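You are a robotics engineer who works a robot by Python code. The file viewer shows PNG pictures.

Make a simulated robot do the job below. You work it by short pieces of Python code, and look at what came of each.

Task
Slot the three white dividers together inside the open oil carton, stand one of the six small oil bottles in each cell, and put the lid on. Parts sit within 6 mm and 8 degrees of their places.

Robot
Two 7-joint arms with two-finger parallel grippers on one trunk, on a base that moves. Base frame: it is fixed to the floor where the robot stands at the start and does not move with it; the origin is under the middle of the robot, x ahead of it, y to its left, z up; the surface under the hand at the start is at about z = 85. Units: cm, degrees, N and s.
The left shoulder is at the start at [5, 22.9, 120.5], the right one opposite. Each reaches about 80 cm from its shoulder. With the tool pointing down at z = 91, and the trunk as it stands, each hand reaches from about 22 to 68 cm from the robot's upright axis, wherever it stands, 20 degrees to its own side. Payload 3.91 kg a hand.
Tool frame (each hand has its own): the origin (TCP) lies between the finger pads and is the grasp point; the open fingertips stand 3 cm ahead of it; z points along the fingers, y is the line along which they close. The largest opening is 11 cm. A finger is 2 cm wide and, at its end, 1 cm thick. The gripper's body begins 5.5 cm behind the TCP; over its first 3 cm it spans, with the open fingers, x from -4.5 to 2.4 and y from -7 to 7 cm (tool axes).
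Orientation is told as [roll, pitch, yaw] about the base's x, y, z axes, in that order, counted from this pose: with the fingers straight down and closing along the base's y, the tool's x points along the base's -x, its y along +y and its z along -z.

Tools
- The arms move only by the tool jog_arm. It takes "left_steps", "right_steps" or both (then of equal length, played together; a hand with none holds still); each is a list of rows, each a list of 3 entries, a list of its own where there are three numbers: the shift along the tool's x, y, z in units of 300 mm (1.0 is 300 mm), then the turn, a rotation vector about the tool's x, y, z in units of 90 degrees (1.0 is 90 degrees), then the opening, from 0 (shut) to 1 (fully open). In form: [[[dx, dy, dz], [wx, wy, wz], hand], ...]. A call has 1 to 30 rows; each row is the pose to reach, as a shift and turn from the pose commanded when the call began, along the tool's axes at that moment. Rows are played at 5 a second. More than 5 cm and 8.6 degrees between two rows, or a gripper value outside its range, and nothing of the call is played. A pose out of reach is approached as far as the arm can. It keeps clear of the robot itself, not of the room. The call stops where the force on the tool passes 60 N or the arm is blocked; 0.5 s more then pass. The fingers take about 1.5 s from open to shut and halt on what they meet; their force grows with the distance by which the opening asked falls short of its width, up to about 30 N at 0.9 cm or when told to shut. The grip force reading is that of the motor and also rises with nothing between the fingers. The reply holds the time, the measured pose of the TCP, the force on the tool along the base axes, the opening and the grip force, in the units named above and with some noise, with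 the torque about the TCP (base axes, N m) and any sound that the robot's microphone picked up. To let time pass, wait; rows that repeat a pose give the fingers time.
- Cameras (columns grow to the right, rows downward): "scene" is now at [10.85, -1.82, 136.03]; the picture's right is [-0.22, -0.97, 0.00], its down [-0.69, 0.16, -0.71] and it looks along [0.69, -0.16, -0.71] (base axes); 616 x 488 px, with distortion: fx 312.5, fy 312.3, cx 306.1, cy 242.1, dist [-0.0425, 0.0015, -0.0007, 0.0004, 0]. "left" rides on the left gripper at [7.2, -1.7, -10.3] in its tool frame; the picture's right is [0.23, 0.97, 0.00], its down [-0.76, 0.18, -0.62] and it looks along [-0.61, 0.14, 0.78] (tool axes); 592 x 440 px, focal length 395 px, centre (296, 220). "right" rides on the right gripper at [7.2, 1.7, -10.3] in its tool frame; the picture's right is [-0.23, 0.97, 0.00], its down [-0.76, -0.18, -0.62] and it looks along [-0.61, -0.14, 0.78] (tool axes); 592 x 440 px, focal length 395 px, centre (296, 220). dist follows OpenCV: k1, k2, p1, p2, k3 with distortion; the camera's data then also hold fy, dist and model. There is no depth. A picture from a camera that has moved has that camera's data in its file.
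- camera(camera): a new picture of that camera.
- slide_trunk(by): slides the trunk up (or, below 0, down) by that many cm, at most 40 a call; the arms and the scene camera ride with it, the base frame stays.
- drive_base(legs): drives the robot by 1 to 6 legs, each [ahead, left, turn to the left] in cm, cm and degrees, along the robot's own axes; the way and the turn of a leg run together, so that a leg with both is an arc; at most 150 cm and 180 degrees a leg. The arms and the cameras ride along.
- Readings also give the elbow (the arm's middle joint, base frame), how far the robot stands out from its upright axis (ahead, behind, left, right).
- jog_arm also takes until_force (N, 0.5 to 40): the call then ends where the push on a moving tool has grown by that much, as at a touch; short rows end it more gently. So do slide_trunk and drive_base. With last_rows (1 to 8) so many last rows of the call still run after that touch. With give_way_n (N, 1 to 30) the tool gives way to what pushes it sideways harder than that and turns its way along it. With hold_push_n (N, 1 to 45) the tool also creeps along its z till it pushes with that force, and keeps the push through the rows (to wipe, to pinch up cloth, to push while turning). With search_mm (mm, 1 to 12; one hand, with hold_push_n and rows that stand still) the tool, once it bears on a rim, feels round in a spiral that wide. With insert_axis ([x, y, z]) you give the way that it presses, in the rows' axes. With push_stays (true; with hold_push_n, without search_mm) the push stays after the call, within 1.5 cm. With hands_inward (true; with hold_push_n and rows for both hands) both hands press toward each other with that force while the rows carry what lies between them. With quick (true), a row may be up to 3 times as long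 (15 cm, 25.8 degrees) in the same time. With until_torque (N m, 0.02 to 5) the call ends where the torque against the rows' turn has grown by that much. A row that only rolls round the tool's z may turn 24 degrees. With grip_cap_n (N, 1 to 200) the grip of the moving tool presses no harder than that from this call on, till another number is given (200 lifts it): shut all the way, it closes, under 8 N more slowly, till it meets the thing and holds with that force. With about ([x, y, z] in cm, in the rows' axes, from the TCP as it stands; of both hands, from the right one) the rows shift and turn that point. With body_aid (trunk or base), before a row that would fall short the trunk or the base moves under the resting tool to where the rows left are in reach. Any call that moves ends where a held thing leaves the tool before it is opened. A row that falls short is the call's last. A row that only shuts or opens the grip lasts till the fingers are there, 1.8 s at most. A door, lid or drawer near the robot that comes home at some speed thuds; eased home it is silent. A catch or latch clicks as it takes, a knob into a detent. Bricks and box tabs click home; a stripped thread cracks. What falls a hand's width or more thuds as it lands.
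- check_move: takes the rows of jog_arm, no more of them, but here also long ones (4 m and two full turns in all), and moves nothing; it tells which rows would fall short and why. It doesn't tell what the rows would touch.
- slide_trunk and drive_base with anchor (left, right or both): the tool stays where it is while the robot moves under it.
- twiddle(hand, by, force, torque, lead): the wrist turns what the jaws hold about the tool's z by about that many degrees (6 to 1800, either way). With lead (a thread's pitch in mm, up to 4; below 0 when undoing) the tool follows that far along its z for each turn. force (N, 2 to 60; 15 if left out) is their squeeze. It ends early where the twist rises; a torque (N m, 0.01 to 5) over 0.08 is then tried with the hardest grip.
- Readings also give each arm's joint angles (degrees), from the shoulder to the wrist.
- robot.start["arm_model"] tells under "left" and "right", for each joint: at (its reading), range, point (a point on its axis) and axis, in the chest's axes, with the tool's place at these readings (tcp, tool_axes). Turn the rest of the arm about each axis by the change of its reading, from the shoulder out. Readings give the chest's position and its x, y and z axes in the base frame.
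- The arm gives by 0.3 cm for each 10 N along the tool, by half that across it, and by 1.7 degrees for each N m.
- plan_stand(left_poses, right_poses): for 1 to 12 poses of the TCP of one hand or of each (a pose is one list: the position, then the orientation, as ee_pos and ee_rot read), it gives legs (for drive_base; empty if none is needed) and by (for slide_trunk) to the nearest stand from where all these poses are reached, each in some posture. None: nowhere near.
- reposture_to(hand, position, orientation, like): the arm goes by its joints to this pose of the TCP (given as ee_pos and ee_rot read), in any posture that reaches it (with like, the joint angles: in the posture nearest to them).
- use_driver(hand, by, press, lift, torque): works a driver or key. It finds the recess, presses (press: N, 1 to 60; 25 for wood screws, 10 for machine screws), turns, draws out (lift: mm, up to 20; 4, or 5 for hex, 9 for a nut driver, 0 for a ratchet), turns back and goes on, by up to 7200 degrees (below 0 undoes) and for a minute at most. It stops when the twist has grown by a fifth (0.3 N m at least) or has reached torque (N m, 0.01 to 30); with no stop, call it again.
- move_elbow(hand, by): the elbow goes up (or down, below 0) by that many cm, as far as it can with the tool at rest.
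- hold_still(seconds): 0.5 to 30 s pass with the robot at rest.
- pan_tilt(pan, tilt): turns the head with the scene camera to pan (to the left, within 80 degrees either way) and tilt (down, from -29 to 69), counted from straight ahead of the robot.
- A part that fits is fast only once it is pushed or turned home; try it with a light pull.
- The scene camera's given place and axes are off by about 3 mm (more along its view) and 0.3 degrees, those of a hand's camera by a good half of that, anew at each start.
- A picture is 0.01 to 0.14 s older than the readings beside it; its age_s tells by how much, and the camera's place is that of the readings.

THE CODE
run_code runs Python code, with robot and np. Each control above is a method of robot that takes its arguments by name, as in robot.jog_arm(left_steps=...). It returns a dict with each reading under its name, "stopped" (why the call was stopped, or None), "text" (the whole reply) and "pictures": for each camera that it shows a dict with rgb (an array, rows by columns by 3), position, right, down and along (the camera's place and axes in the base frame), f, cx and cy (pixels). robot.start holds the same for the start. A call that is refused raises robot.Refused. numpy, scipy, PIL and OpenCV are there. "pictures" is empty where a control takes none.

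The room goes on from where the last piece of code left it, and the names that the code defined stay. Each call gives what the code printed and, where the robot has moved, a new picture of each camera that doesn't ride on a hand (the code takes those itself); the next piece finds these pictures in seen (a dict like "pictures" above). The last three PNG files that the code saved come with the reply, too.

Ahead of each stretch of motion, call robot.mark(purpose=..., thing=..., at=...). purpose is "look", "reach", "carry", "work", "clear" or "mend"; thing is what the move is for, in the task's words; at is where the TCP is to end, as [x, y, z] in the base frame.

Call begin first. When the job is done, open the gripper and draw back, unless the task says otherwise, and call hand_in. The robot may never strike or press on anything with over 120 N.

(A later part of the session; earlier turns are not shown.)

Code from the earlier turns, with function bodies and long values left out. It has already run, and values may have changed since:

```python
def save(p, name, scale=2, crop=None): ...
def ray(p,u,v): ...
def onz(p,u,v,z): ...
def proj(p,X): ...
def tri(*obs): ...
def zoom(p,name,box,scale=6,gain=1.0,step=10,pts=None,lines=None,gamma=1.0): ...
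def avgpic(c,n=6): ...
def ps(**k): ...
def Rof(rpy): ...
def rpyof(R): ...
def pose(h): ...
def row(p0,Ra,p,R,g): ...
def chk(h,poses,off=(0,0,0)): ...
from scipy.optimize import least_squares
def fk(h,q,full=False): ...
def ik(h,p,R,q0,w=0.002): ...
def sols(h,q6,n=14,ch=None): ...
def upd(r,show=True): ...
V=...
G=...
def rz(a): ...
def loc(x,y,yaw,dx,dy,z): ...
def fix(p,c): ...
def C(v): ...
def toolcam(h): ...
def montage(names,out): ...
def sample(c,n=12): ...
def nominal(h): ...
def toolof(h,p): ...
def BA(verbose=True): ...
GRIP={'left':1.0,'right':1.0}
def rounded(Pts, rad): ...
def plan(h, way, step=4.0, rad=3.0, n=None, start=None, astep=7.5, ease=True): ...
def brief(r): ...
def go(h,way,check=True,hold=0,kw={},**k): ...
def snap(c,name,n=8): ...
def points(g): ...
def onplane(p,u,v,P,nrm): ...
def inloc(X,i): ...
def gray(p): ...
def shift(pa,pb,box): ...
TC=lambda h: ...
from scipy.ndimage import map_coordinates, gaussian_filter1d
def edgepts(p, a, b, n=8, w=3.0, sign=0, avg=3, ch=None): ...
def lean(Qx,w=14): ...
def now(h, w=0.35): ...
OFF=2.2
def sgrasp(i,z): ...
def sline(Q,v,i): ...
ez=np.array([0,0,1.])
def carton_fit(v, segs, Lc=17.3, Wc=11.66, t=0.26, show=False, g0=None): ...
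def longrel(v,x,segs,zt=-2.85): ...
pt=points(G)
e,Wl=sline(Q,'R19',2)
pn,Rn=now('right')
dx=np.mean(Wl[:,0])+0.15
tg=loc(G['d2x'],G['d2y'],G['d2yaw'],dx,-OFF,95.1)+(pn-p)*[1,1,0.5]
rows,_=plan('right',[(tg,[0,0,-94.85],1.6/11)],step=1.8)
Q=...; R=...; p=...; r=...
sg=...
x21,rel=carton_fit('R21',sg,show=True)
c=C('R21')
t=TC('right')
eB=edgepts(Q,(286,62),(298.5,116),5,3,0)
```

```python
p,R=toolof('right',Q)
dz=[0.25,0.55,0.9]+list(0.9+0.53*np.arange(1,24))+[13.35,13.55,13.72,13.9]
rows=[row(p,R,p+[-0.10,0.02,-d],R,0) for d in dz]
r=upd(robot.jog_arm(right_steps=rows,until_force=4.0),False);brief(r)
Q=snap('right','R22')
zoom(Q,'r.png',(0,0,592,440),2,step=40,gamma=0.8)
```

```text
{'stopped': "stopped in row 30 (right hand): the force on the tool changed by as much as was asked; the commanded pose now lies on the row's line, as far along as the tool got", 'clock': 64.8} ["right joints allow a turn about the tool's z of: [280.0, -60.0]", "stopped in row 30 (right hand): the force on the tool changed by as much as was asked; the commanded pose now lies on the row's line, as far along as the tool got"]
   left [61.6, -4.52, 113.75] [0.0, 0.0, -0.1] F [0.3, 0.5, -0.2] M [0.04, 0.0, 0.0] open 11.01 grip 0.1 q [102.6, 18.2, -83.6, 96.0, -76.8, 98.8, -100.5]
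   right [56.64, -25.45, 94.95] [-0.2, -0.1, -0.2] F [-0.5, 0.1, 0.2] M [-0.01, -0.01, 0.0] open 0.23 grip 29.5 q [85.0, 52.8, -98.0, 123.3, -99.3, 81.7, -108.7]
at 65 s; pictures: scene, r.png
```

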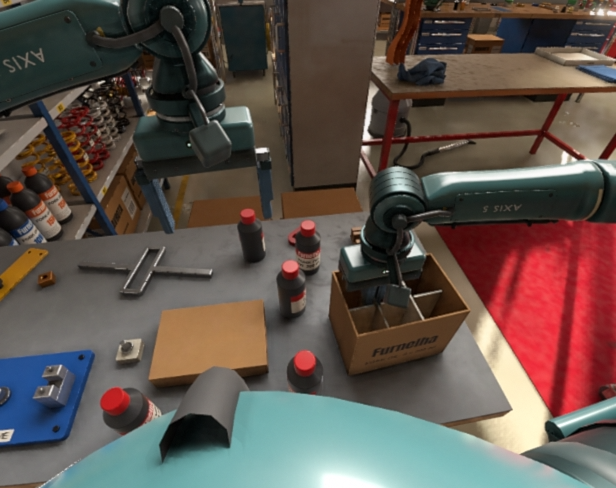

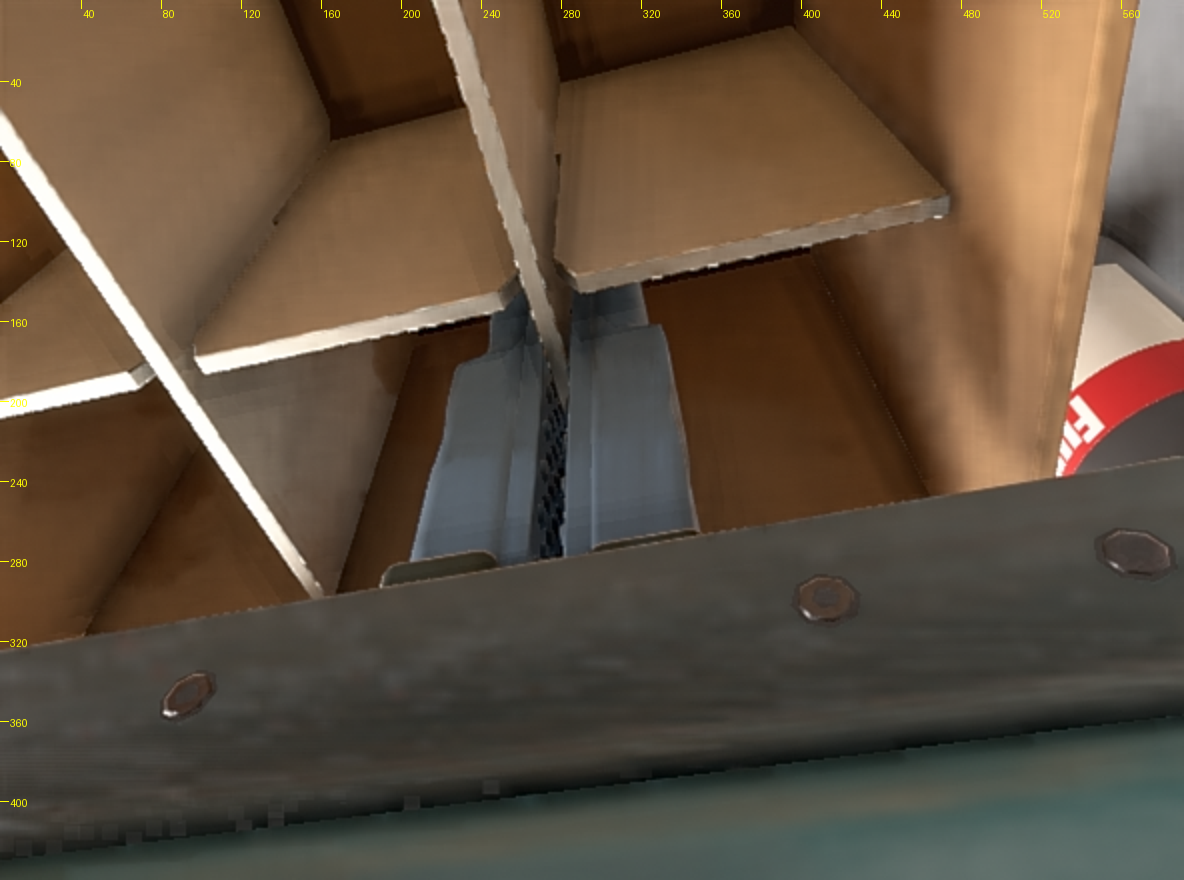

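```python
ex=np.array([1.,0,0]);t=TC('right')
for uv in[(319,122),(330,118.5),(340,117),(347,121),(352,135),(355.5,153),(369,154),(378,185),(400,256)]:
    print(uv,onplane(t,*uv,ex*0.96,ex)-[0,1.285,0])
def circ(x,y,z,r,n=60): a=np.linspace(0,2*np.pi,n);return np.c_[x+r*np.cos(a),y+r*np.sin(a),z+0*a]
c=C('R21');Qx=V['R21'][1]
X=onz(c,510,139,G['bz']);print(X)
zoom(Qx,'r.png',(405,30,545,175),8,gamma=0.7,lines=[proj(c,circ(X[0],X[1],z,r)) for z,r in((G['bz'],1.45),(G['bz']-1.7,1.45),(G['bz']-3.4,2.5),(84.9,2.5))])
```

```text
(319, 122) [0.96 0.12 2.9 ]
(330, 118.5) [0.96 0.52 2.99]
(340, 117) [0.96 0.87 2.93]
(347, 121) [0.96 1.07 2.5 ]
(352, 135) [0.96 1.11 1.44]
(355.5, 153) [0.96 1.08 0.28]
(369, 154) [0.96 1.45 0.07]
(378, 185) [ 0.96  1.44 -1.55]
(400, 256) [ 0.96  1.44 -4.19]
[ 63.35 -13.38  97.22]
at 65 s; pictures: r.png
```

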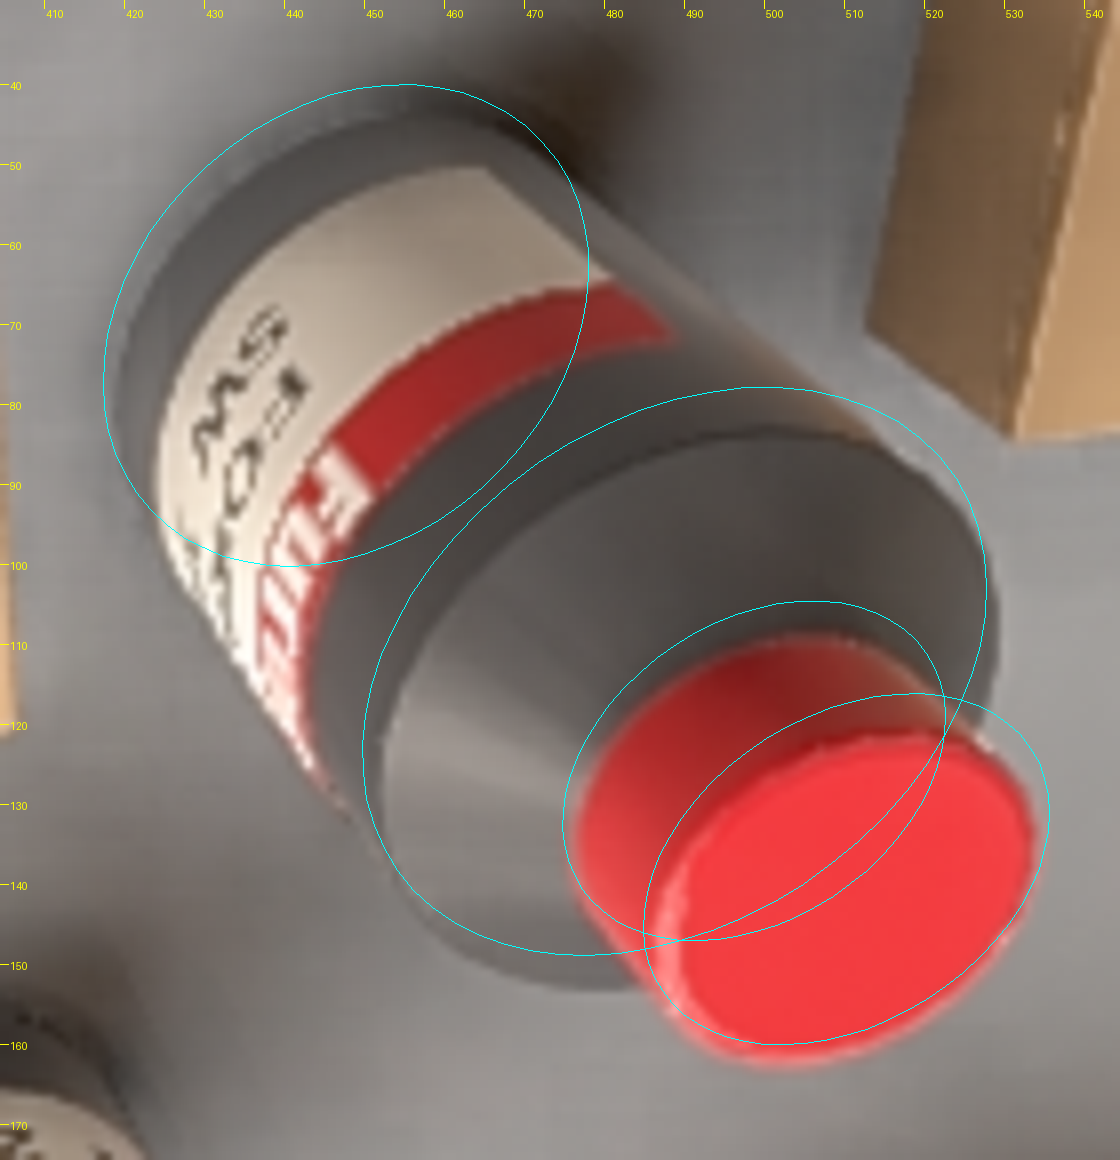

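```python
def chk2(L=None,Rg=None):
    kw={}
    for h,ps_ in(('left',L),('right',Rg)):
        if ps_:
            p0,Ra=now(h);kw[h+'_steps']=[row(p0,Ra,q[:3],Rof(q[3:6]),0.45) for q in ps_]
    try: print(robot.check_move(**kw)['text'])
    except Exception as e: print('ERR',e)
chk2(L=[[47.6,11.56,106,0,0,0],[47.6,11.56,98.6,0,0,0],[47.6,11.56,113.7,0,0,0],[47.3,0,113.7,0,0,0],[47.3,0,98.6,0,0,0]])
chk2(L=[[50,11,113.7,0,0,0]]*2+[[51.7,-22.6,113.7,0,0,0],[51.7,-22.6,98.9,0,0,0],[57.4,-22.6,113.7,0,0,0],[57.4,-22.6,98.9,0,0,0]],Rg=[[56.6,-25.4,104,0,0,0]]+[[58,-44,106,0,0,0]]*5)
Rg=[[56.6,-25.4,104,0,0,0],[72.5,-18.6,104,0,0,0],[72.5,-18.6,98.6,0,0,0],[72.5,-18.6,113.7,0,0,0],[57.4,-34,113.7,0,0,0],[57.4,-34,98.9,0,0,0],[57.4,-34,104,0,0,0],[79,-7.8,104,0,0,0],[79,-7.8,98.6,0,0,0],[79,-7.8,113.7,0,0,0],[51.7,-34,113.7,0,0,0],[51.7,-34,98.9,0,0,0],[47.4,-12.2,104,0,0,0],[47.4,-12.2,98.6,0,0,0],[47.4,-12.2,113.7,0,0,0]]
chk2(L=[[47.6,11.56,104,0,0,0]]*len(Rg),Rg=Rg)
Rg=[[56.6,-25.4,104,0,0,0],[47.3,0,104,0,0,0],[47.3,0,98.6,0,0,0],[47.3,0,113.7,0,0,0],[47.6,11.56,104,0,0,0],[47.6,11.56,98.6,0,0,0],[47.6,11.56,113.7,0,0,0]]
chk2(L=[[62,32,106,0,0,0]]*len(Rg),Rg=Rg)
```

```text
every row is in reach
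every row is in reach
every row is in reach
every row is in reach
at 65 s; pictures: scene
```

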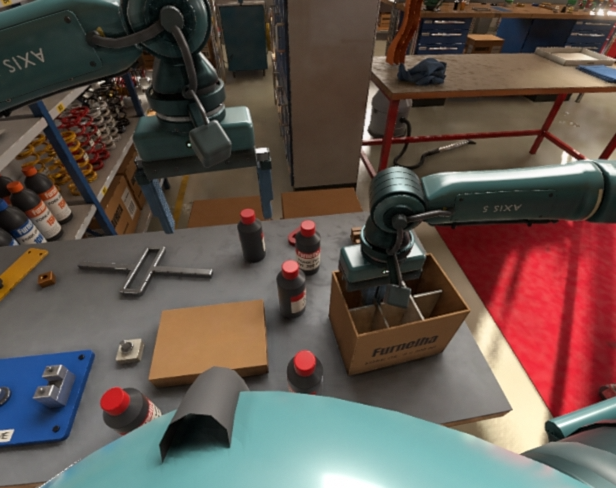

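```python
def go2(wl,wr,pre_l=[],pre_r=[],kl={},kr={},kw={},hold=0,check=True):
    nl=len(plan('left',wl,**kl)[0])+len(pre_l);nr=len(plan('right',wr,**kr)[0])+len(pre_r);n=max(nl,nr)
    rl=pre_l+plan('left',wl,n=n-len(pre_l),**kl)[0];rr=pre_r+plan('right',wr,n=n-len(pre_r),**kr)[0]
    rl+= [rl[-1]]*hold;rr+=[rr[-1]]*hold
    if check:
        t=robot.check_move(left_steps=rl,right_steps=rr)['text']
        if 'every row is in reach' not in t: print('NOT MOVED:',t);return None
    r=upd(robot.jog_arm(left_steps=rl,right_steps=rr,**kw),False);GRIP['left']=rl[-1][2];GRIP['right']=rr[-1][2];brief(r);return r
from scipy.spatial import ConvexHull
def capfit(v,xy,z=97.25,r0=1.36,hc=1.75,name=None,free_z=False,mask=None):
    Qx=V[v][1];c=C(v);a=Qx['rgb'];red=(a[...,0]-a[...,1])-(a[...,1]-a[...,2])
    red=np.clip(red/(0.35*a[...,0]+25),0,0.9)
    def sil(x,n=48):
        th=np.linspace(0,2*np.pi,n,endpoint=False);return th,np.c_[np.cos(th),np.sin(th)]
    def support(x,N):
        P_=proj(c,np.vstack([circ(x[0],x[1],x[3],x[2],120),circ(x[0],x[1],x[3]-hc,x[2],120)]));i=np.argmax(P_@N.T,0);return P_[i]
    x=np.array([xy[0],xy[1],r0,z]);_,N=sil(x)
    for w in(14,5,3):
        Sp=support(x,N);pts=[];nn=[]
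        for s0,n_ in zip(Sp,N):
            s=np.arange(-w,w+.01,.2);q=s0+s[:,None]*n_
            if q[:,0].min()<0 or q[:,1].min()<0 or q[:,0].max()>591: continue
            pr=map_coordinates(red,[q[:,1],q[:,0]],order=1);i=np.where((pr[:-1]>0.45)&(pr[1:]<=0.45))[0]
            if len(i)==0: continue
            i=i[np.argmin(np.abs(s[i]))];o=q[min(i+15,len(s)-1)]
            col=a[int(round(o[1])),int(round(o[0]))]
            if col[2]>col[0]+6: continue   # a finger hides the cap here
            pts.append(q[i]);nn.append(n_)
        pts=np.array(pts);nn=np.array(nn)
        f=lambda x:np.r_[((support(x,nn)-pts)*nn).sum(1),(x[2]-r0)/0.03,(x[3]-z)/(0.3 if free_z else 0.01)]
        s_=least_squares(f,x,loss='soft_l1',f_scale=0.7,diff_step=1e-4);x=s_.x
    if name:
        m=pts.mean(0).astype(int);box=(max(m[0]-110,0),max(m[1]-110,0),m[0]+110,m[1]+110)
        zoom(Qx,name,box,4,step=20,gamma=0.8,pts=pts,lines=[proj(c,circ(x[0],x[1],zz,rr)) for zz,rr in((x[3],x[2]),(x[3]-3.15,2.47),(x[3]-12.3,2.47))])
    return x,len(pts),float(np.sqrt(np.mean(s_.fun**2)))
print(capfit('R21',(63.4,-13.4),name='cap.png'))
B={i:np.array([G['b%dx'%i],G['b%dy'%i]]) for i in range(1,7)}
p,R=now('right')
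robot.mark(purpose='clear',thing='second short white divider',at=[p[0],p[1],104])
GRIP['right']=1.3/11
robot.mark(purpose='reach',thing='small oil bottle',at=[*B[5],98.7])
r=go2([([50,9,110],[0,0,0],0.6),([*B[3],103],[0,0,0],5/11)],
      [([p[0],p[1],99.5],R,2.2/11),([p[0],p[1],105],R,None),([*B[5],105.5],[0,0,0],5/11),([*B[5],103],[0,0,0],None)],pre_r=[[[0,0,0],[0,0,0],1.3/11]],kr=dict(step=2.8,rad=[0.5,3,3]),kl=dict(step=3))
Q=snap('right','Rb5');print(capfit('Rb5',B[5],name='cap.png'))
```

```text
(array([ 63.61, -13.38,   1.43,  97.25]), 48, 0.3685137296535445)
{'stopped': None, 'clock': 68.0} ["left joints allow a turn about the tool's z of: [70.0, -260.0]", "right joints allow a turn about the tool's z of: [300.0, -40.0]"]
   left [47.54, 11.44, 102.96] [0.0, -0.1, -0.3] F [0.3, -0.9, 0.6] M [-0.02, -0.01, -0.01] open 4.99 grip 0.0 q [89.6, 56.9, -87.3, 143.2, -88.4, 91.6, -93.7]
   right [72.23, -18.57, 103.15] [-0.1, 0.0, 0.3] F [0.6, 0.2, -0.8] M [0.01, -0.03, 0.01] open 5.03 grip 0.2 q [92.4, 27.4, -91.6, 82.2, -87.9, 89.8, -125.5]
(array([ 72.83, -18.69,   1.42,  97.25]), 38, 0.35403344472248033)
at 68 s; pictures: scene, cap.png
```

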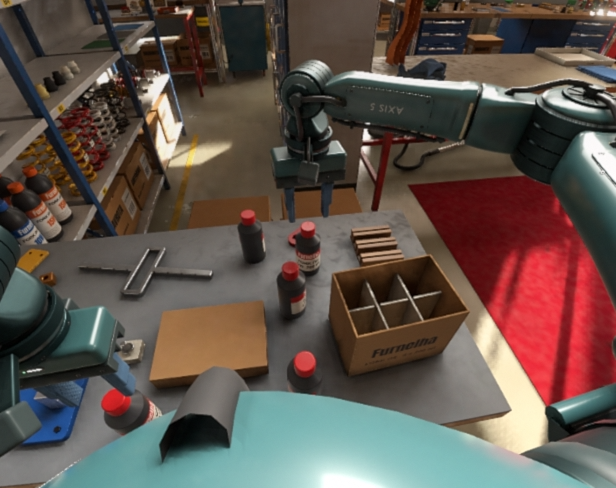

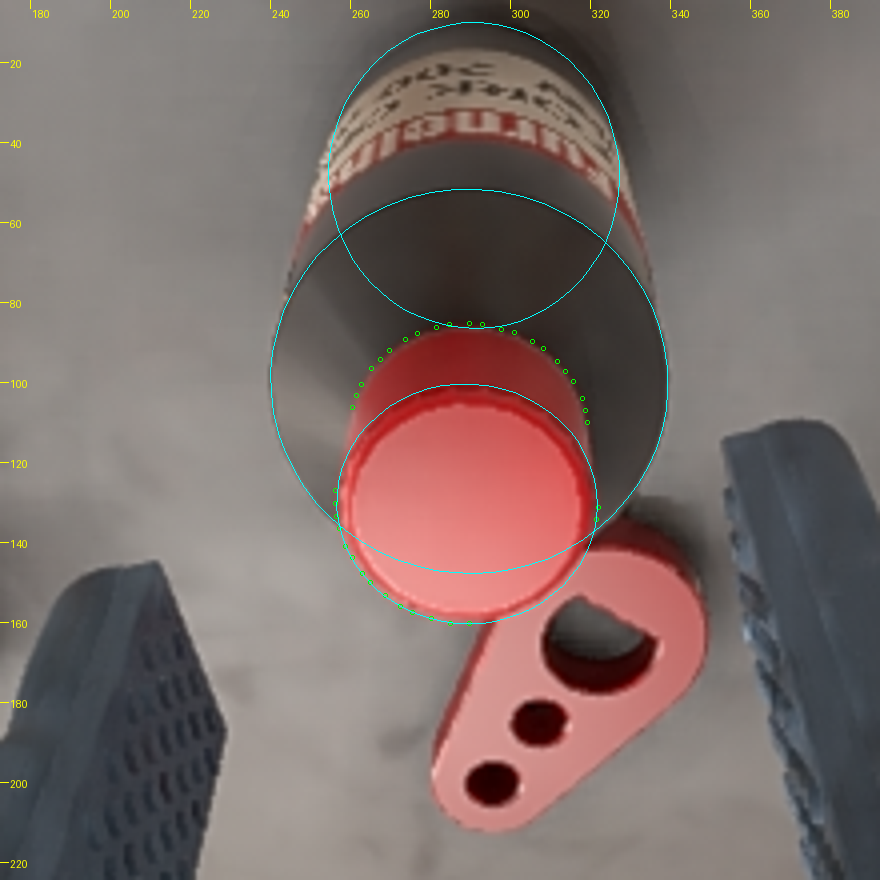

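```python
ZG=98.65
def pick(h,i,v,fit):
    p,R=toolof(h,V[v][1]);pn,Rn=now(h)
    tg=np.array([fit[0]+(pn-p)[0],fit[1]+(pn-p)[1],ZG])
    robot.mark(purpose='reach',thing='small oil bottle',at=[float(a) for a in tg])
    rows,_=plan(h,[(tg+[0,0,1.6],[0,0,0],4.2/11),(tg,[0,0,0],3.8/11)],step=1.6,rad=1)
    rows.append([rows[-1][0],rows[-1][1],3.8/11]);rows.append([rows[-1][0],rows[-1][1],0.0])
    r=upd(robot.jog_arm(**{h+'_steps':rows}),False);GRIP[h]=0;brief(r)
    Q=snap(h,v+'g');p,R=toolof(h,Q);pn,_=now(h)
    x,n,rms=capfit(v+'g',p[:2],z=97.25+(p[2]-pn[2]),r0=1.42,name='cap.png')
    off=x[:2]-(p+R@[0,0,2])[:2];print('cap fit',x,n,round(rms,2),'offset from TCP (base axes)',off)
    return r,off
fit=capfit('Rb5',B[5],r0=1.42)[0]
r,off=pick('right',5,'Rb5',fit)
```

```text
{'stopped': None, 'clock': 69.9} ["right joints allow a turn about the tool's z of: [300.0, -40.0]"]
   left [47.53, 11.44, 102.96] [0.0, -0.1, -0.3] F [-0.2, -0.6, 1.0] M [-0.03, 0.0, -0.03] open 4.99 grip 0.0 q [89.6, 56.9, -87.3, 143.2, -88.3, 91.6, -93.7]
   right [72.88, -18.72, 98.67] [0.4, 0.0, -0.2] F [-0.6, 0.0, -0.2] M [-0.02, -0.03, -0.02] open 2.69 grip 30.2 q [88.1, 26.8, -93.3, 80.3, -90.8, 85.4, -126.3]
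cap fit [ 72.94 -18.59   1.39  97.16] 35 0.73 offset from TCP (base axes) [-0.03  0.  ]
at 70 s; pictures: scene, cap.png
```

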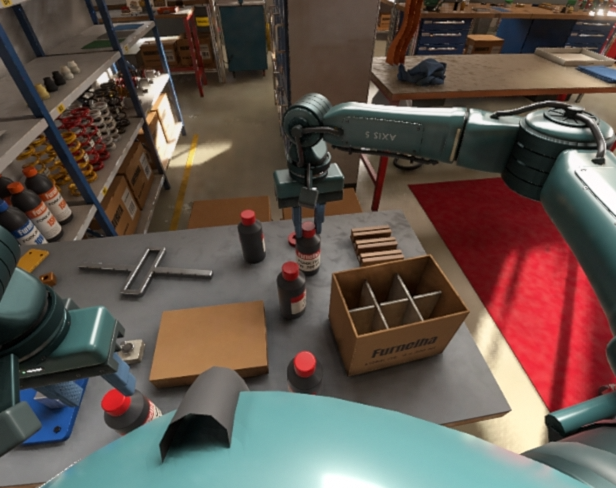

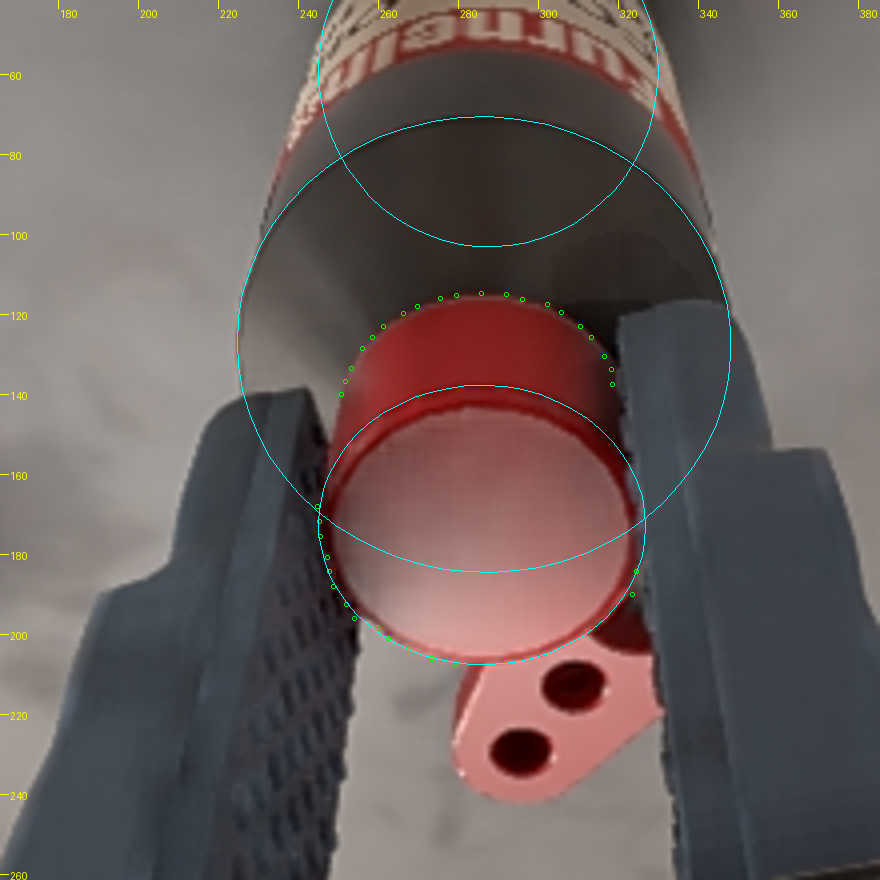

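```python
CC={'right':np.array([54.54,-28.30]),'left':np.array([54.5,-28.3])}
def cell(ix,iy): return np.array([ix*2.84+0.03, iy*(5.69-0.09)-0.03])
def autosegs(v,g0):
    h=V[v][0];c=C(v);segs=[];Lc,Wc=17.3,11.66
    ends={'F':((Wc/2,-Lc/2),(Wc/2,Lc/2)),'N':((-Wc/2,-Lc/2),(-Wc/2,Lc/2)),'R':((-Wc/2,-Lc/2),(Wc/2,-Lc/2)),'L':((-Wc/2,Lc/2),(Wc/2,Lc/2))}
    for nm,(a,b) in ends.items():
        s=np.linspace(.06,.94,45);X=np.array([loc(g0[0],g0[1],g0[2],*(np.array(a)+(np.array(b)-a)*t),g0[3]) for t in s]);uv=proj(c,X)
        u=uv[:,0] if h=='right' else 584-uv[:,0];w=uv[:,1]
        ok=(u>12)&(u<575)&(w>10)&(w<310-u*0.165)&~((u>212-np.clip(w-125,0,200)*0.4)&(u<362+np.clip(w-125,0,200)*0.35))
        idx=np.where(ok)[0]
        for grp in np.split(idx,np.where(np.diff(idx)>1)[0]+1):
            if len(grp)>=4: segs+= [(nm+'o',s[grp[0]],s[grp[-1]]),(nm+'i',s[grp[0]],s[grp[-1]])]
    return segs
def bottom_in_hand(v):
    # silhouette of the body's near lower edge and sides -> foot centre in the tool frame
    h=V[v][0];Qx=V[v][1];t=TC(h)
    return [proj(t,circ(0,0,z,2.48)) for z in(4.55,13.7)]
def carry(h,ix,iy,off,v,via=[]):
    p,R=now(h);tg=CC[h]+cell(ix,iy)-off
    robot.mark(purpose='carry',thing='small oil bottle',at=[float(tg[0]),float(tg[1]),98.9])
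    r=go(h,[([p[0],p[1],114.3],[0,0,0],None)]+via+[([*tg,114.3],[0,0,0],None),([*tg,112.7],[0,0,0],None)],step=3.4,rad=[3.5]*(1+len(via))+[2.5],hold=1)
    if r is None: return
    return look(h,ix,iy,off,v)
def look(h,ix,iy,off,v):
    Q=snap(h,v);g0=[*CC[h],0.15,98.08];segs=autosegs(v,g0);print([s[0] for s in segs])
    x,rel=carton_fit(v,segs,g0=g0)
    p,R=toolof(h,Q);foot=rel[:2]+off+(R@[0,0,13.7])[:2]
    err=foot-cell(ix,iy);print('foot minus cell centre',err,' by reading',now(h)[0][:2]+off-CC[h]-cell(ix,iy))
    c=C(v);L_=[proj(c,[loc(x[0],x[1],x[2],a*5.83,b*8.65,x[3]) for a,b in((1,-1),(1,1))]),proj(c,[loc(x[0],x[1],x[2],a*5.83,b*8.65,x[3]) for a,b in((-.3,-1),(1,-1))]),proj(c,[loc(x[0],x[1],x[2],a*5.83,b*8.65,x[3]) for a,b in((-.3,1),(1,1))])]
    t=TC(h);L_+=[proj(t,circ(-off[0],off[1],z,2.48)) for z in(4.55,13.7)]
    zoom(Q,'r.png',(0,0,592,300),2,step=40,gamma=0.75,lines=L_)
    return err,rel
err,rel=carry('right',1,-1,off,'Rc5')
```

```text
{'stopped': None, 'clock': 72.7} ["right joints allow a turn about the tool's z of: [300.0, -40.0]"]
   left [47.56, 11.44, 102.96] [0.0, 0.0, -0.3] F [-0.9, 0.1, 1.0] M [0.01, 0.0, 0.0] open 4.99 grip 0.1 q [91.3, 56.9, -88.5, 143.2, -87.5, 90.9, -93.8]
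   right [57.5, -34.02, 112.73] [-0.1, 0.1, 0.3] F [0.0, 0.4, -1.8] M [-0.01, 0.06, 0.0] open 2.69 grip 30.2 q [103.2, 65.2, -83.6, 118.6, -76.1, 103.5, -125.1]
   tool by camera [ 57.51 -34.   112.67] [-0.12  0.11  0.33] 13 rows
['Fo', 'Fi', 'Lo', 'Li']
Rc5 carton [ 54.5  -28.35   0.19  98.09] rms 0.2 TCP rel. to rim centre [ 3.02 -5.61 14.46] rot [-0.13  0.11  0.17]
foot minus cell centre [ 0.09 -0.01]  by reading [ 0.07 -0.06]
at 73 s; pictures: scene, r.png
```

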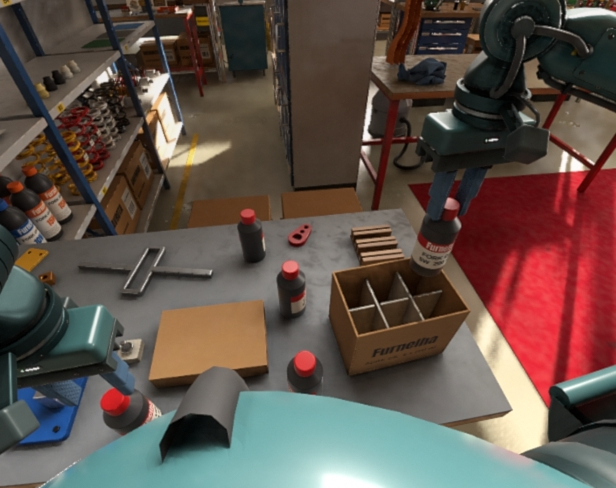

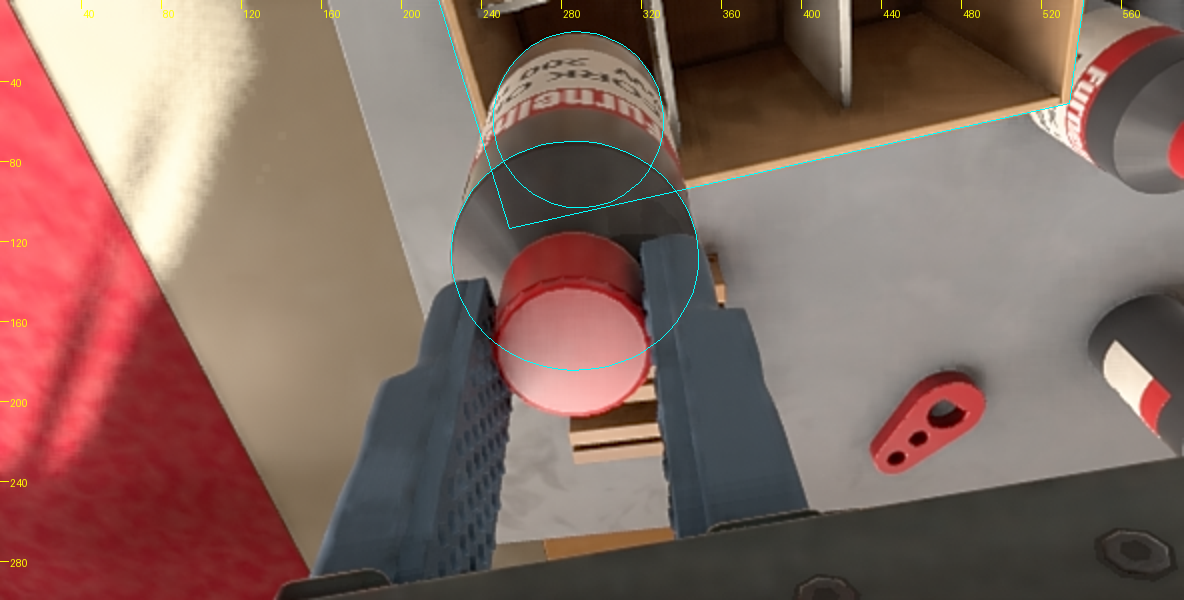

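```python
def lower(h,err,rel):
    p,R=now(h);D=rel[2]-0.9
    dz=list(np.linspace(0.45,D-0.55,25))+[D-0.3,D-0.1,D+0.08,D+0.26,D+0.45]
    rows=[row(p,R,p+[-err[0],-err[1],-d],R,0) for d in dz]
    r=upd(robot.jog_arm(**{h+'_steps':rows},until_force=4.0),False);brief(r)
    Q=snap(h,'tmp',3);zoom(Q,'r.png',(0,0,592,300),2,step=40,gamma=0.75)
    return r
r=lower('right',err,rel)
```

```text
{'stopped': "stopped in row 30 (right hand): the force on the tool changed by as much as was asked; the commanded pose now lies on the row's line, as far along as the tool got", 'clock': 79.6} ["right joints allow a turn about the tool's z of: [290.0, -40.0]", "stopped in row 30 (right hand): the force on the tool changed by as much as was asked; the commanded pose now lies on the row's line, as far along as the tool got"]
   left [47.53, 11.44, 102.96] [0.0, -0.1, -0.3] F [-0.3, -0.2, 0.5] M [0.02, 0.01, 0.02] open 4.99 grip 0.1 q [91.2, 56.9, -88.6, 143.2, -87.7, 90.9, -93.7]
   right [57.54, -33.95, 99.01] [-0.1, 0.1, 0.3] F [-0.4, 0.2, -2.0] M [-0.02, 0.0, -0.01] open 2.69 grip 30.4 q [87.9, 67.3, -93.2, 122.3, -93.4, 86.3, -125.2]
at 80 s; pictures: scene, r.png
```

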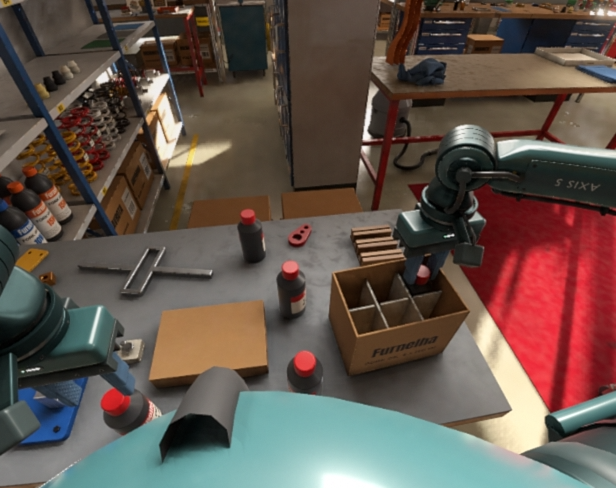

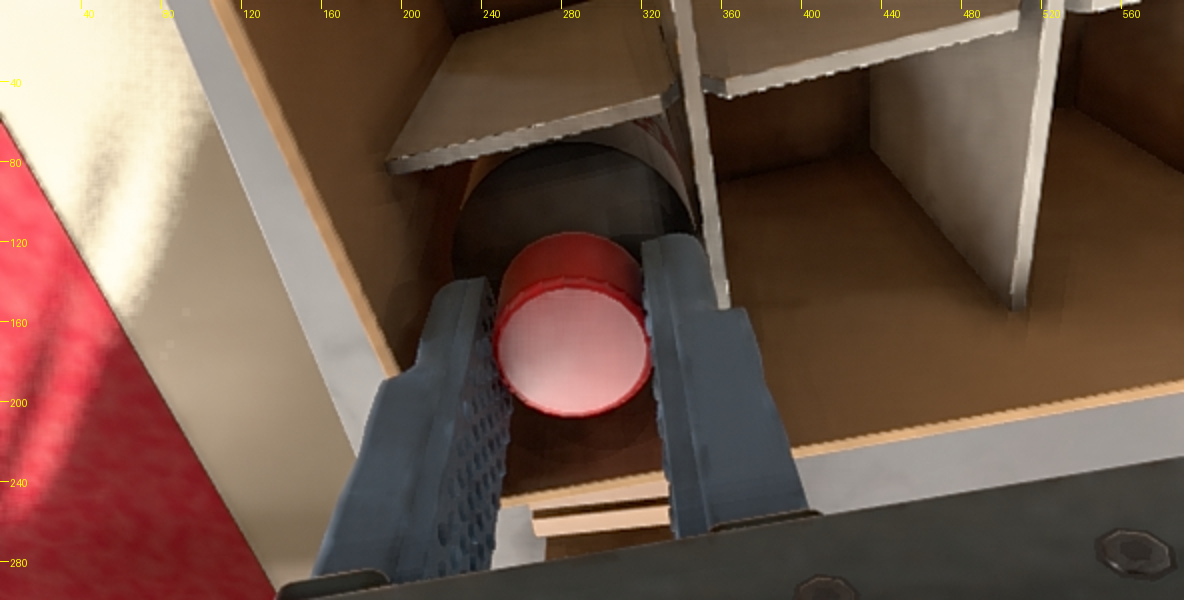

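```python
def release_way(h,gopen=3.25):
    p,R=now(h);robot.mark(purpose='clear',thing='small oil bottle',at=[float(p[0]),float(p[1]),104.5])
    r=upd(robot.jog_arm(**{h+'_steps':[[[0,0,0],[0,0,0],gopen/11]]}),False);GRIP[h]=gopen/11
    print('released',r[h+'_opening'],r[h+'_ft_force'],r['stopped'])
    return [([p[0],p[1],101.9],R,gopen/11),([p[0],p[1],105],R,3.8/11)]
def next_bottle(h,i):
    way=release_way(h)
    robot.mark(purpose='reach',thing='small oil bottle',at=[float(B[i][0]),float(B[i][1]),ZG])
    r=go(h,way+[([*B[i],105.5],[0,0,0],5/11),([*B[i],103],[0,0,0],None)],step=3.2,rad=[0.3,2.8,2.4])
    v=h[0].upper()+'b%d'%i;snap(h,v);f=capfit(v,B[i],r0=1.42,name='cap.png');print(f);return v,f[0]
v,fit=next_bottle('right',6)
```

```text
released 3.29 [-0.5, 0.2, -0.2] None
{'stopped': None, 'clock': 83.3} ["right joints allow a turn about the tool's z of: [310.0, -30.0]"]
   left [47.54, 11.42, 102.97] [0.0, -0.1, -0.3] F [0.3, 0.4, -0.5] M [0.01, 0.02, 0.0] open 4.99 grip 0.1 q [91.6, 56.9, -88.3, 143.2, -87.2, 91.1, -93.7]
   right [78.96, -7.73, 102.98] [-0.1, 0.4, -0.2] F [0.4, -0.2, 0.1] M [-0.01, -0.05, 0.01] open 5.01 grip 0.2 q [91.6, -1.1, -90.3, 42.2, -88.3, 91.2, -136.6]
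   tool by camera [ 78.98  -7.73 102.92] [-0.05  0.43 -0.17] 14 rows
(array([79.  , -7.79,  1.4 , 97.25]), 48, 0.2318057178176893)
at 83 s; pictures: scene, cap.png
```

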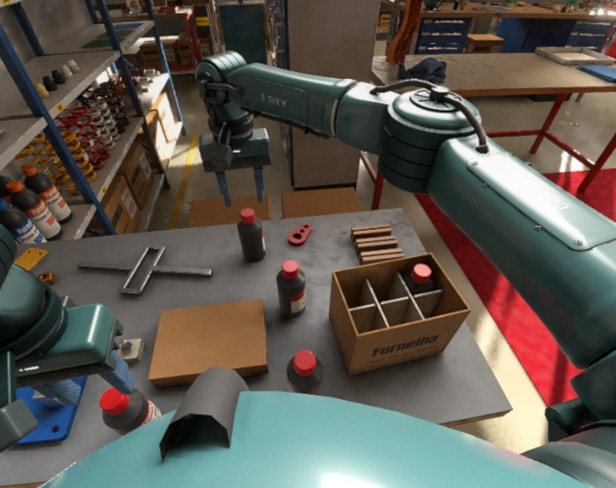

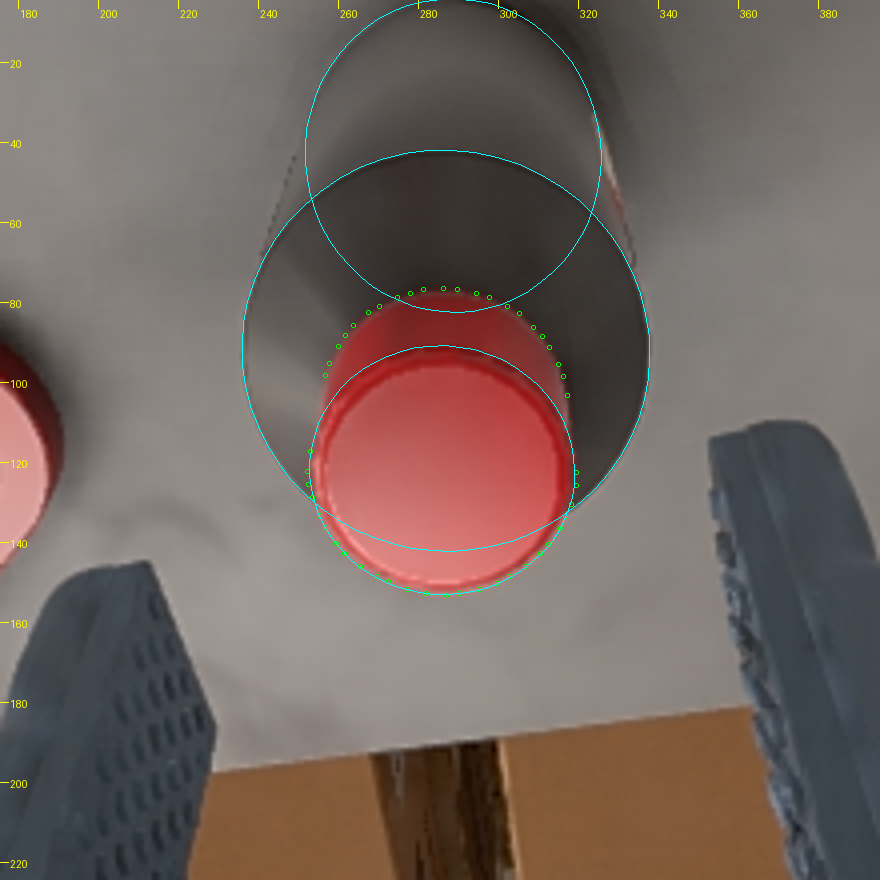

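```python
r,off=pick('right',6,v,fit)
if 2.5<r['right_opening']<2.9 and np.abs(off).max()<0.4:
    err,rel=carry('right',1,0,off,'Rc6')
```

```text
{'stopped': None, 'clock': 85.4} ["right joints allow a turn about the tool's z of: [310.0, -30.0]"]
   left [47.53, 11.43, 102.97] [0.0, -0.1, -0.3] F [-0.1, 0.1, -0.4] M [-0.03, 0.05, 0.0] open 4.99 grip 0.0 q [91.6, 56.9, -88.3, 143.2, -87.2, 91.1, -93.7]
   right [79.04, -7.79, 98.74] [0.0, -0.4, 0.1] F [0.2, -0.3, -0.7] M [0.02, 0.0, 0.01] open 2.7 grip 30.6 q [87.8, -0.2, -92.1, 43.9, -90.4, 86.6, -136.0]
cap fit [79.17 -7.92  1.39 97.23] 40 0.55 offset from TCP (base axes) [ 0.09 -0.  ]
{'stopped': None, 'clock': 89.0} ["right joints allow a turn about the tool's z of: [290.0, -60.0]"]
   left [47.53, 11.44, 102.97] [0.0, -0.1, -0.3] F [-0.1, 0.8, -0.7] M [-0.03, 0.03, 0.0] open 4.99 grip 0.1 q [91.4, 56.9, -88.4, 143.2, -87.4, 91.0, -93.7]
   right [57.29, -28.44, 112.75] [0.2, 0.1, 0.0] F [0.6, 0.9, -2.3] M [-0.04, 0.0, -0.02] open 2.7 grip 30.5 q [100.3, 56.4, -79.9, 119.6, -75.2, 103.1, -114.7]
   tool by camera [ 57.27 -28.41 112.75] [0.18 0.11 0.04] 16 rows
['Fo', 'Fi', 'Fo', 'Fi', 'Ro', 'Ri', 'Lo', 'Li']
Rc6 carton [ 54.5  -28.3    0.07  98.13] rms 0.15 TCP rel. to rim centre [ 2.72 -0.06 14.62] rot [0.15 0.12 0.02]
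foot minus cell centre [-0.08  0.  ]  by reading [-0.05 -0.08]
at 89 s; pictures: scene, cap.png, r.png
```

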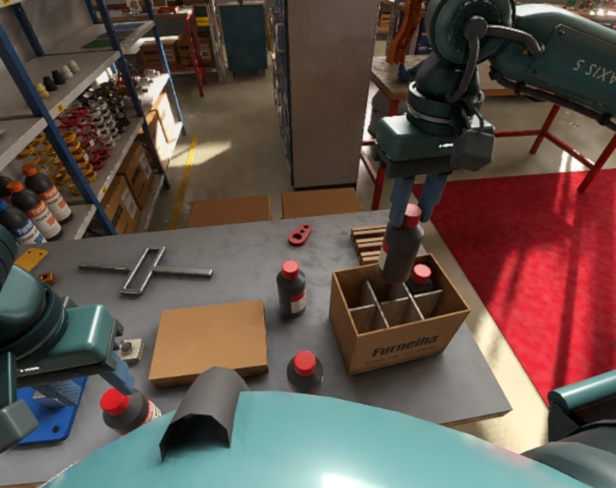

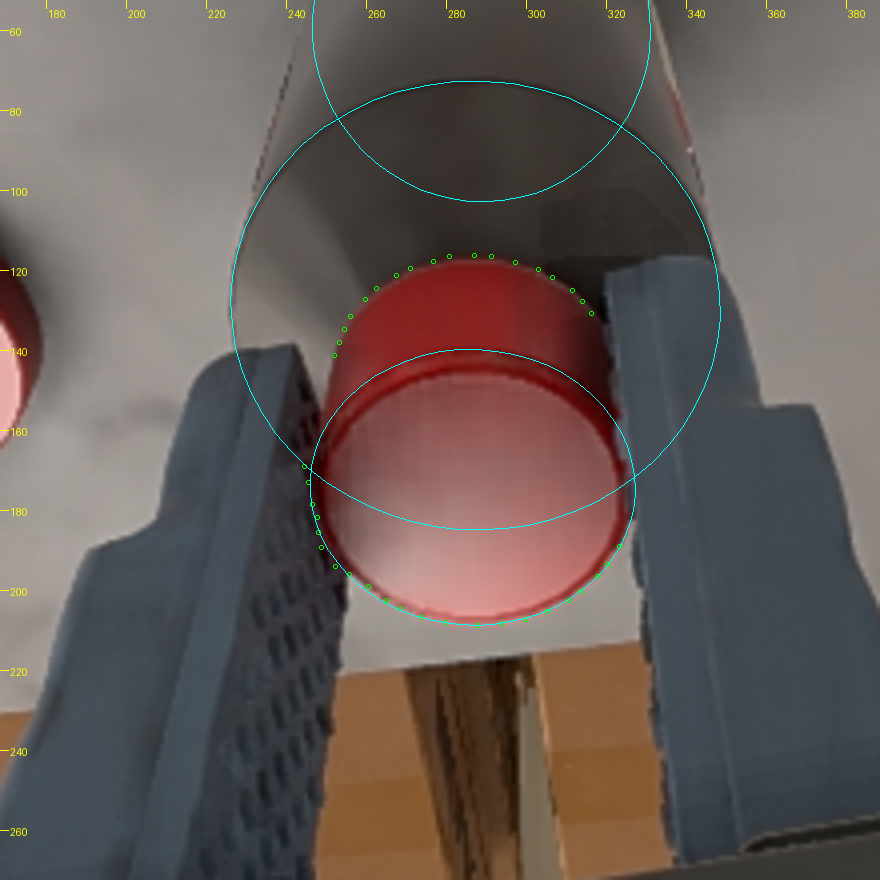

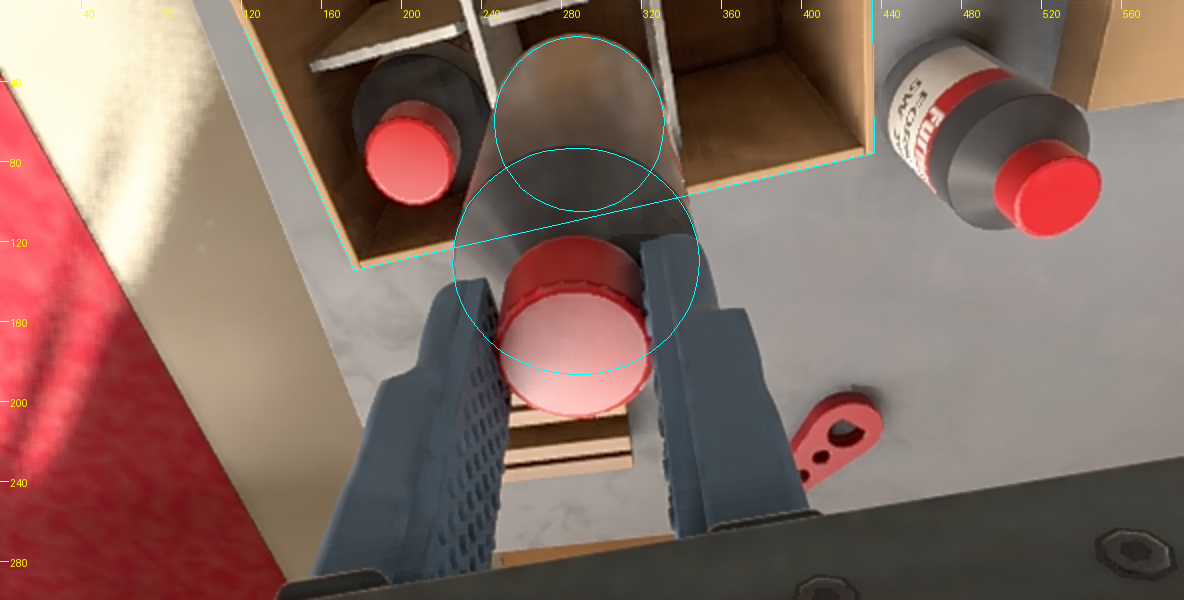

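```python
def tilt(h,vg,vc):
    Rg=toolof(h,V[vg][1])[1];Rc=toolof(h,V[vc][1])[1]
    d=(Rc@Rg.T@np.array([0,0,-11.7]))[:2]-(Rc@[0,0,11.7])[:2];print('foot shift from tilt at grasp',d);return d
def lower(h,err,rel):
    p,R=now(h);D=rel[2]-0.9
    dz=list(np.linspace(0.45,D-0.55,25))+[D-0.28,D-0.05,D+0.16,D+0.37,D+0.6]
    rows=[row(p,R,p+[-err[0],-err[1],-d],R,0) for d in dz]
    r=upd(robot.jog_arm(**{h+'_steps':rows},until_force=4.0),False);brief(r)
    Q=snap(h,'tmp',3);zoom(Q,'r.png',(0,0,592,300),2,step=40,gamma=0.75)
    return r
err2=err+0.6*tilt('right','Rb6g','Rc6')
r=lower('right',err2,rel)
if r['stopped'] and r['right_ee_pos'][2]<99.35:
    v,fit=next_bottle('right',4)
```

```text
foot shift from tilt at grasp [-0.1   0.01]
{'stopped': "stopped in row 29 (right hand): the force on the tool changed by as much as was asked; the commanded pose now lies on the row's line, as far along as the tool got", 'clock': 95.5} ["right joints allow a turn about the tool's z of: [280.0, -50.0]", "stopped in row 29 (right hand): the force on the tool changed by as much as was asked; the commanded pose now lies on the row's line, as far along as the tool got"]
   left [47.53, 11.44, 102.96] [0.0, -0.1, -0.3] F [-0.2, -1.0, -0.2] M [0.0, 0.02, 0.01] open 4.99 grip 0.0 q [91.2, 56.9, -88.7, 143.2, -87.8, 90.9, -93.7]
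   right [57.51, -28.49, 99.06] [0.3, 0.1, 0.0] F [0.1, 0.2, -0.8] M [0.0, 0.01, 0.01] open 2.7 grip 30.1 q [84.7, 58.4, -89.4, 123.0, -94.2, 88.1, -115.5]
released 3.2 [0.3, -0.2, -0.8] None
{'stopped': None, 'clock': 98.6} ["right joints allow a turn about the tool's z of: [270.0, -60.0]"]
   left [47.53, 11.44, 102.96] [0.0, -0.1, -0.3] F [0.9, 0.2, -0.3] M [0.0, -0.01, 0.0] open 4.99 grip 0.1 q [91.1, 56.9, -88.7, 143.2, -87.9, 90.8, -93.8]
   right [63.61, -13.28, 102.86] [-0.2, 0.0, 0.0] F [0.0, -0.2, 0.9] M [0.01, 0.04, -0.04] open 5.04 grip 0.0 q [89.3, 26.8, -87.4, 101.4, -90.3, 92.6, -105.5]
   tool by camera [ 63.59 -13.25 102.87] [-0.28 -0.06  0.02] 9 rows
(array([ 63.66, -13.35,   1.41,  97.25]), 48, 0.23274670255949695)
at 99 s; pictures: scene, r.png, cap.png
```

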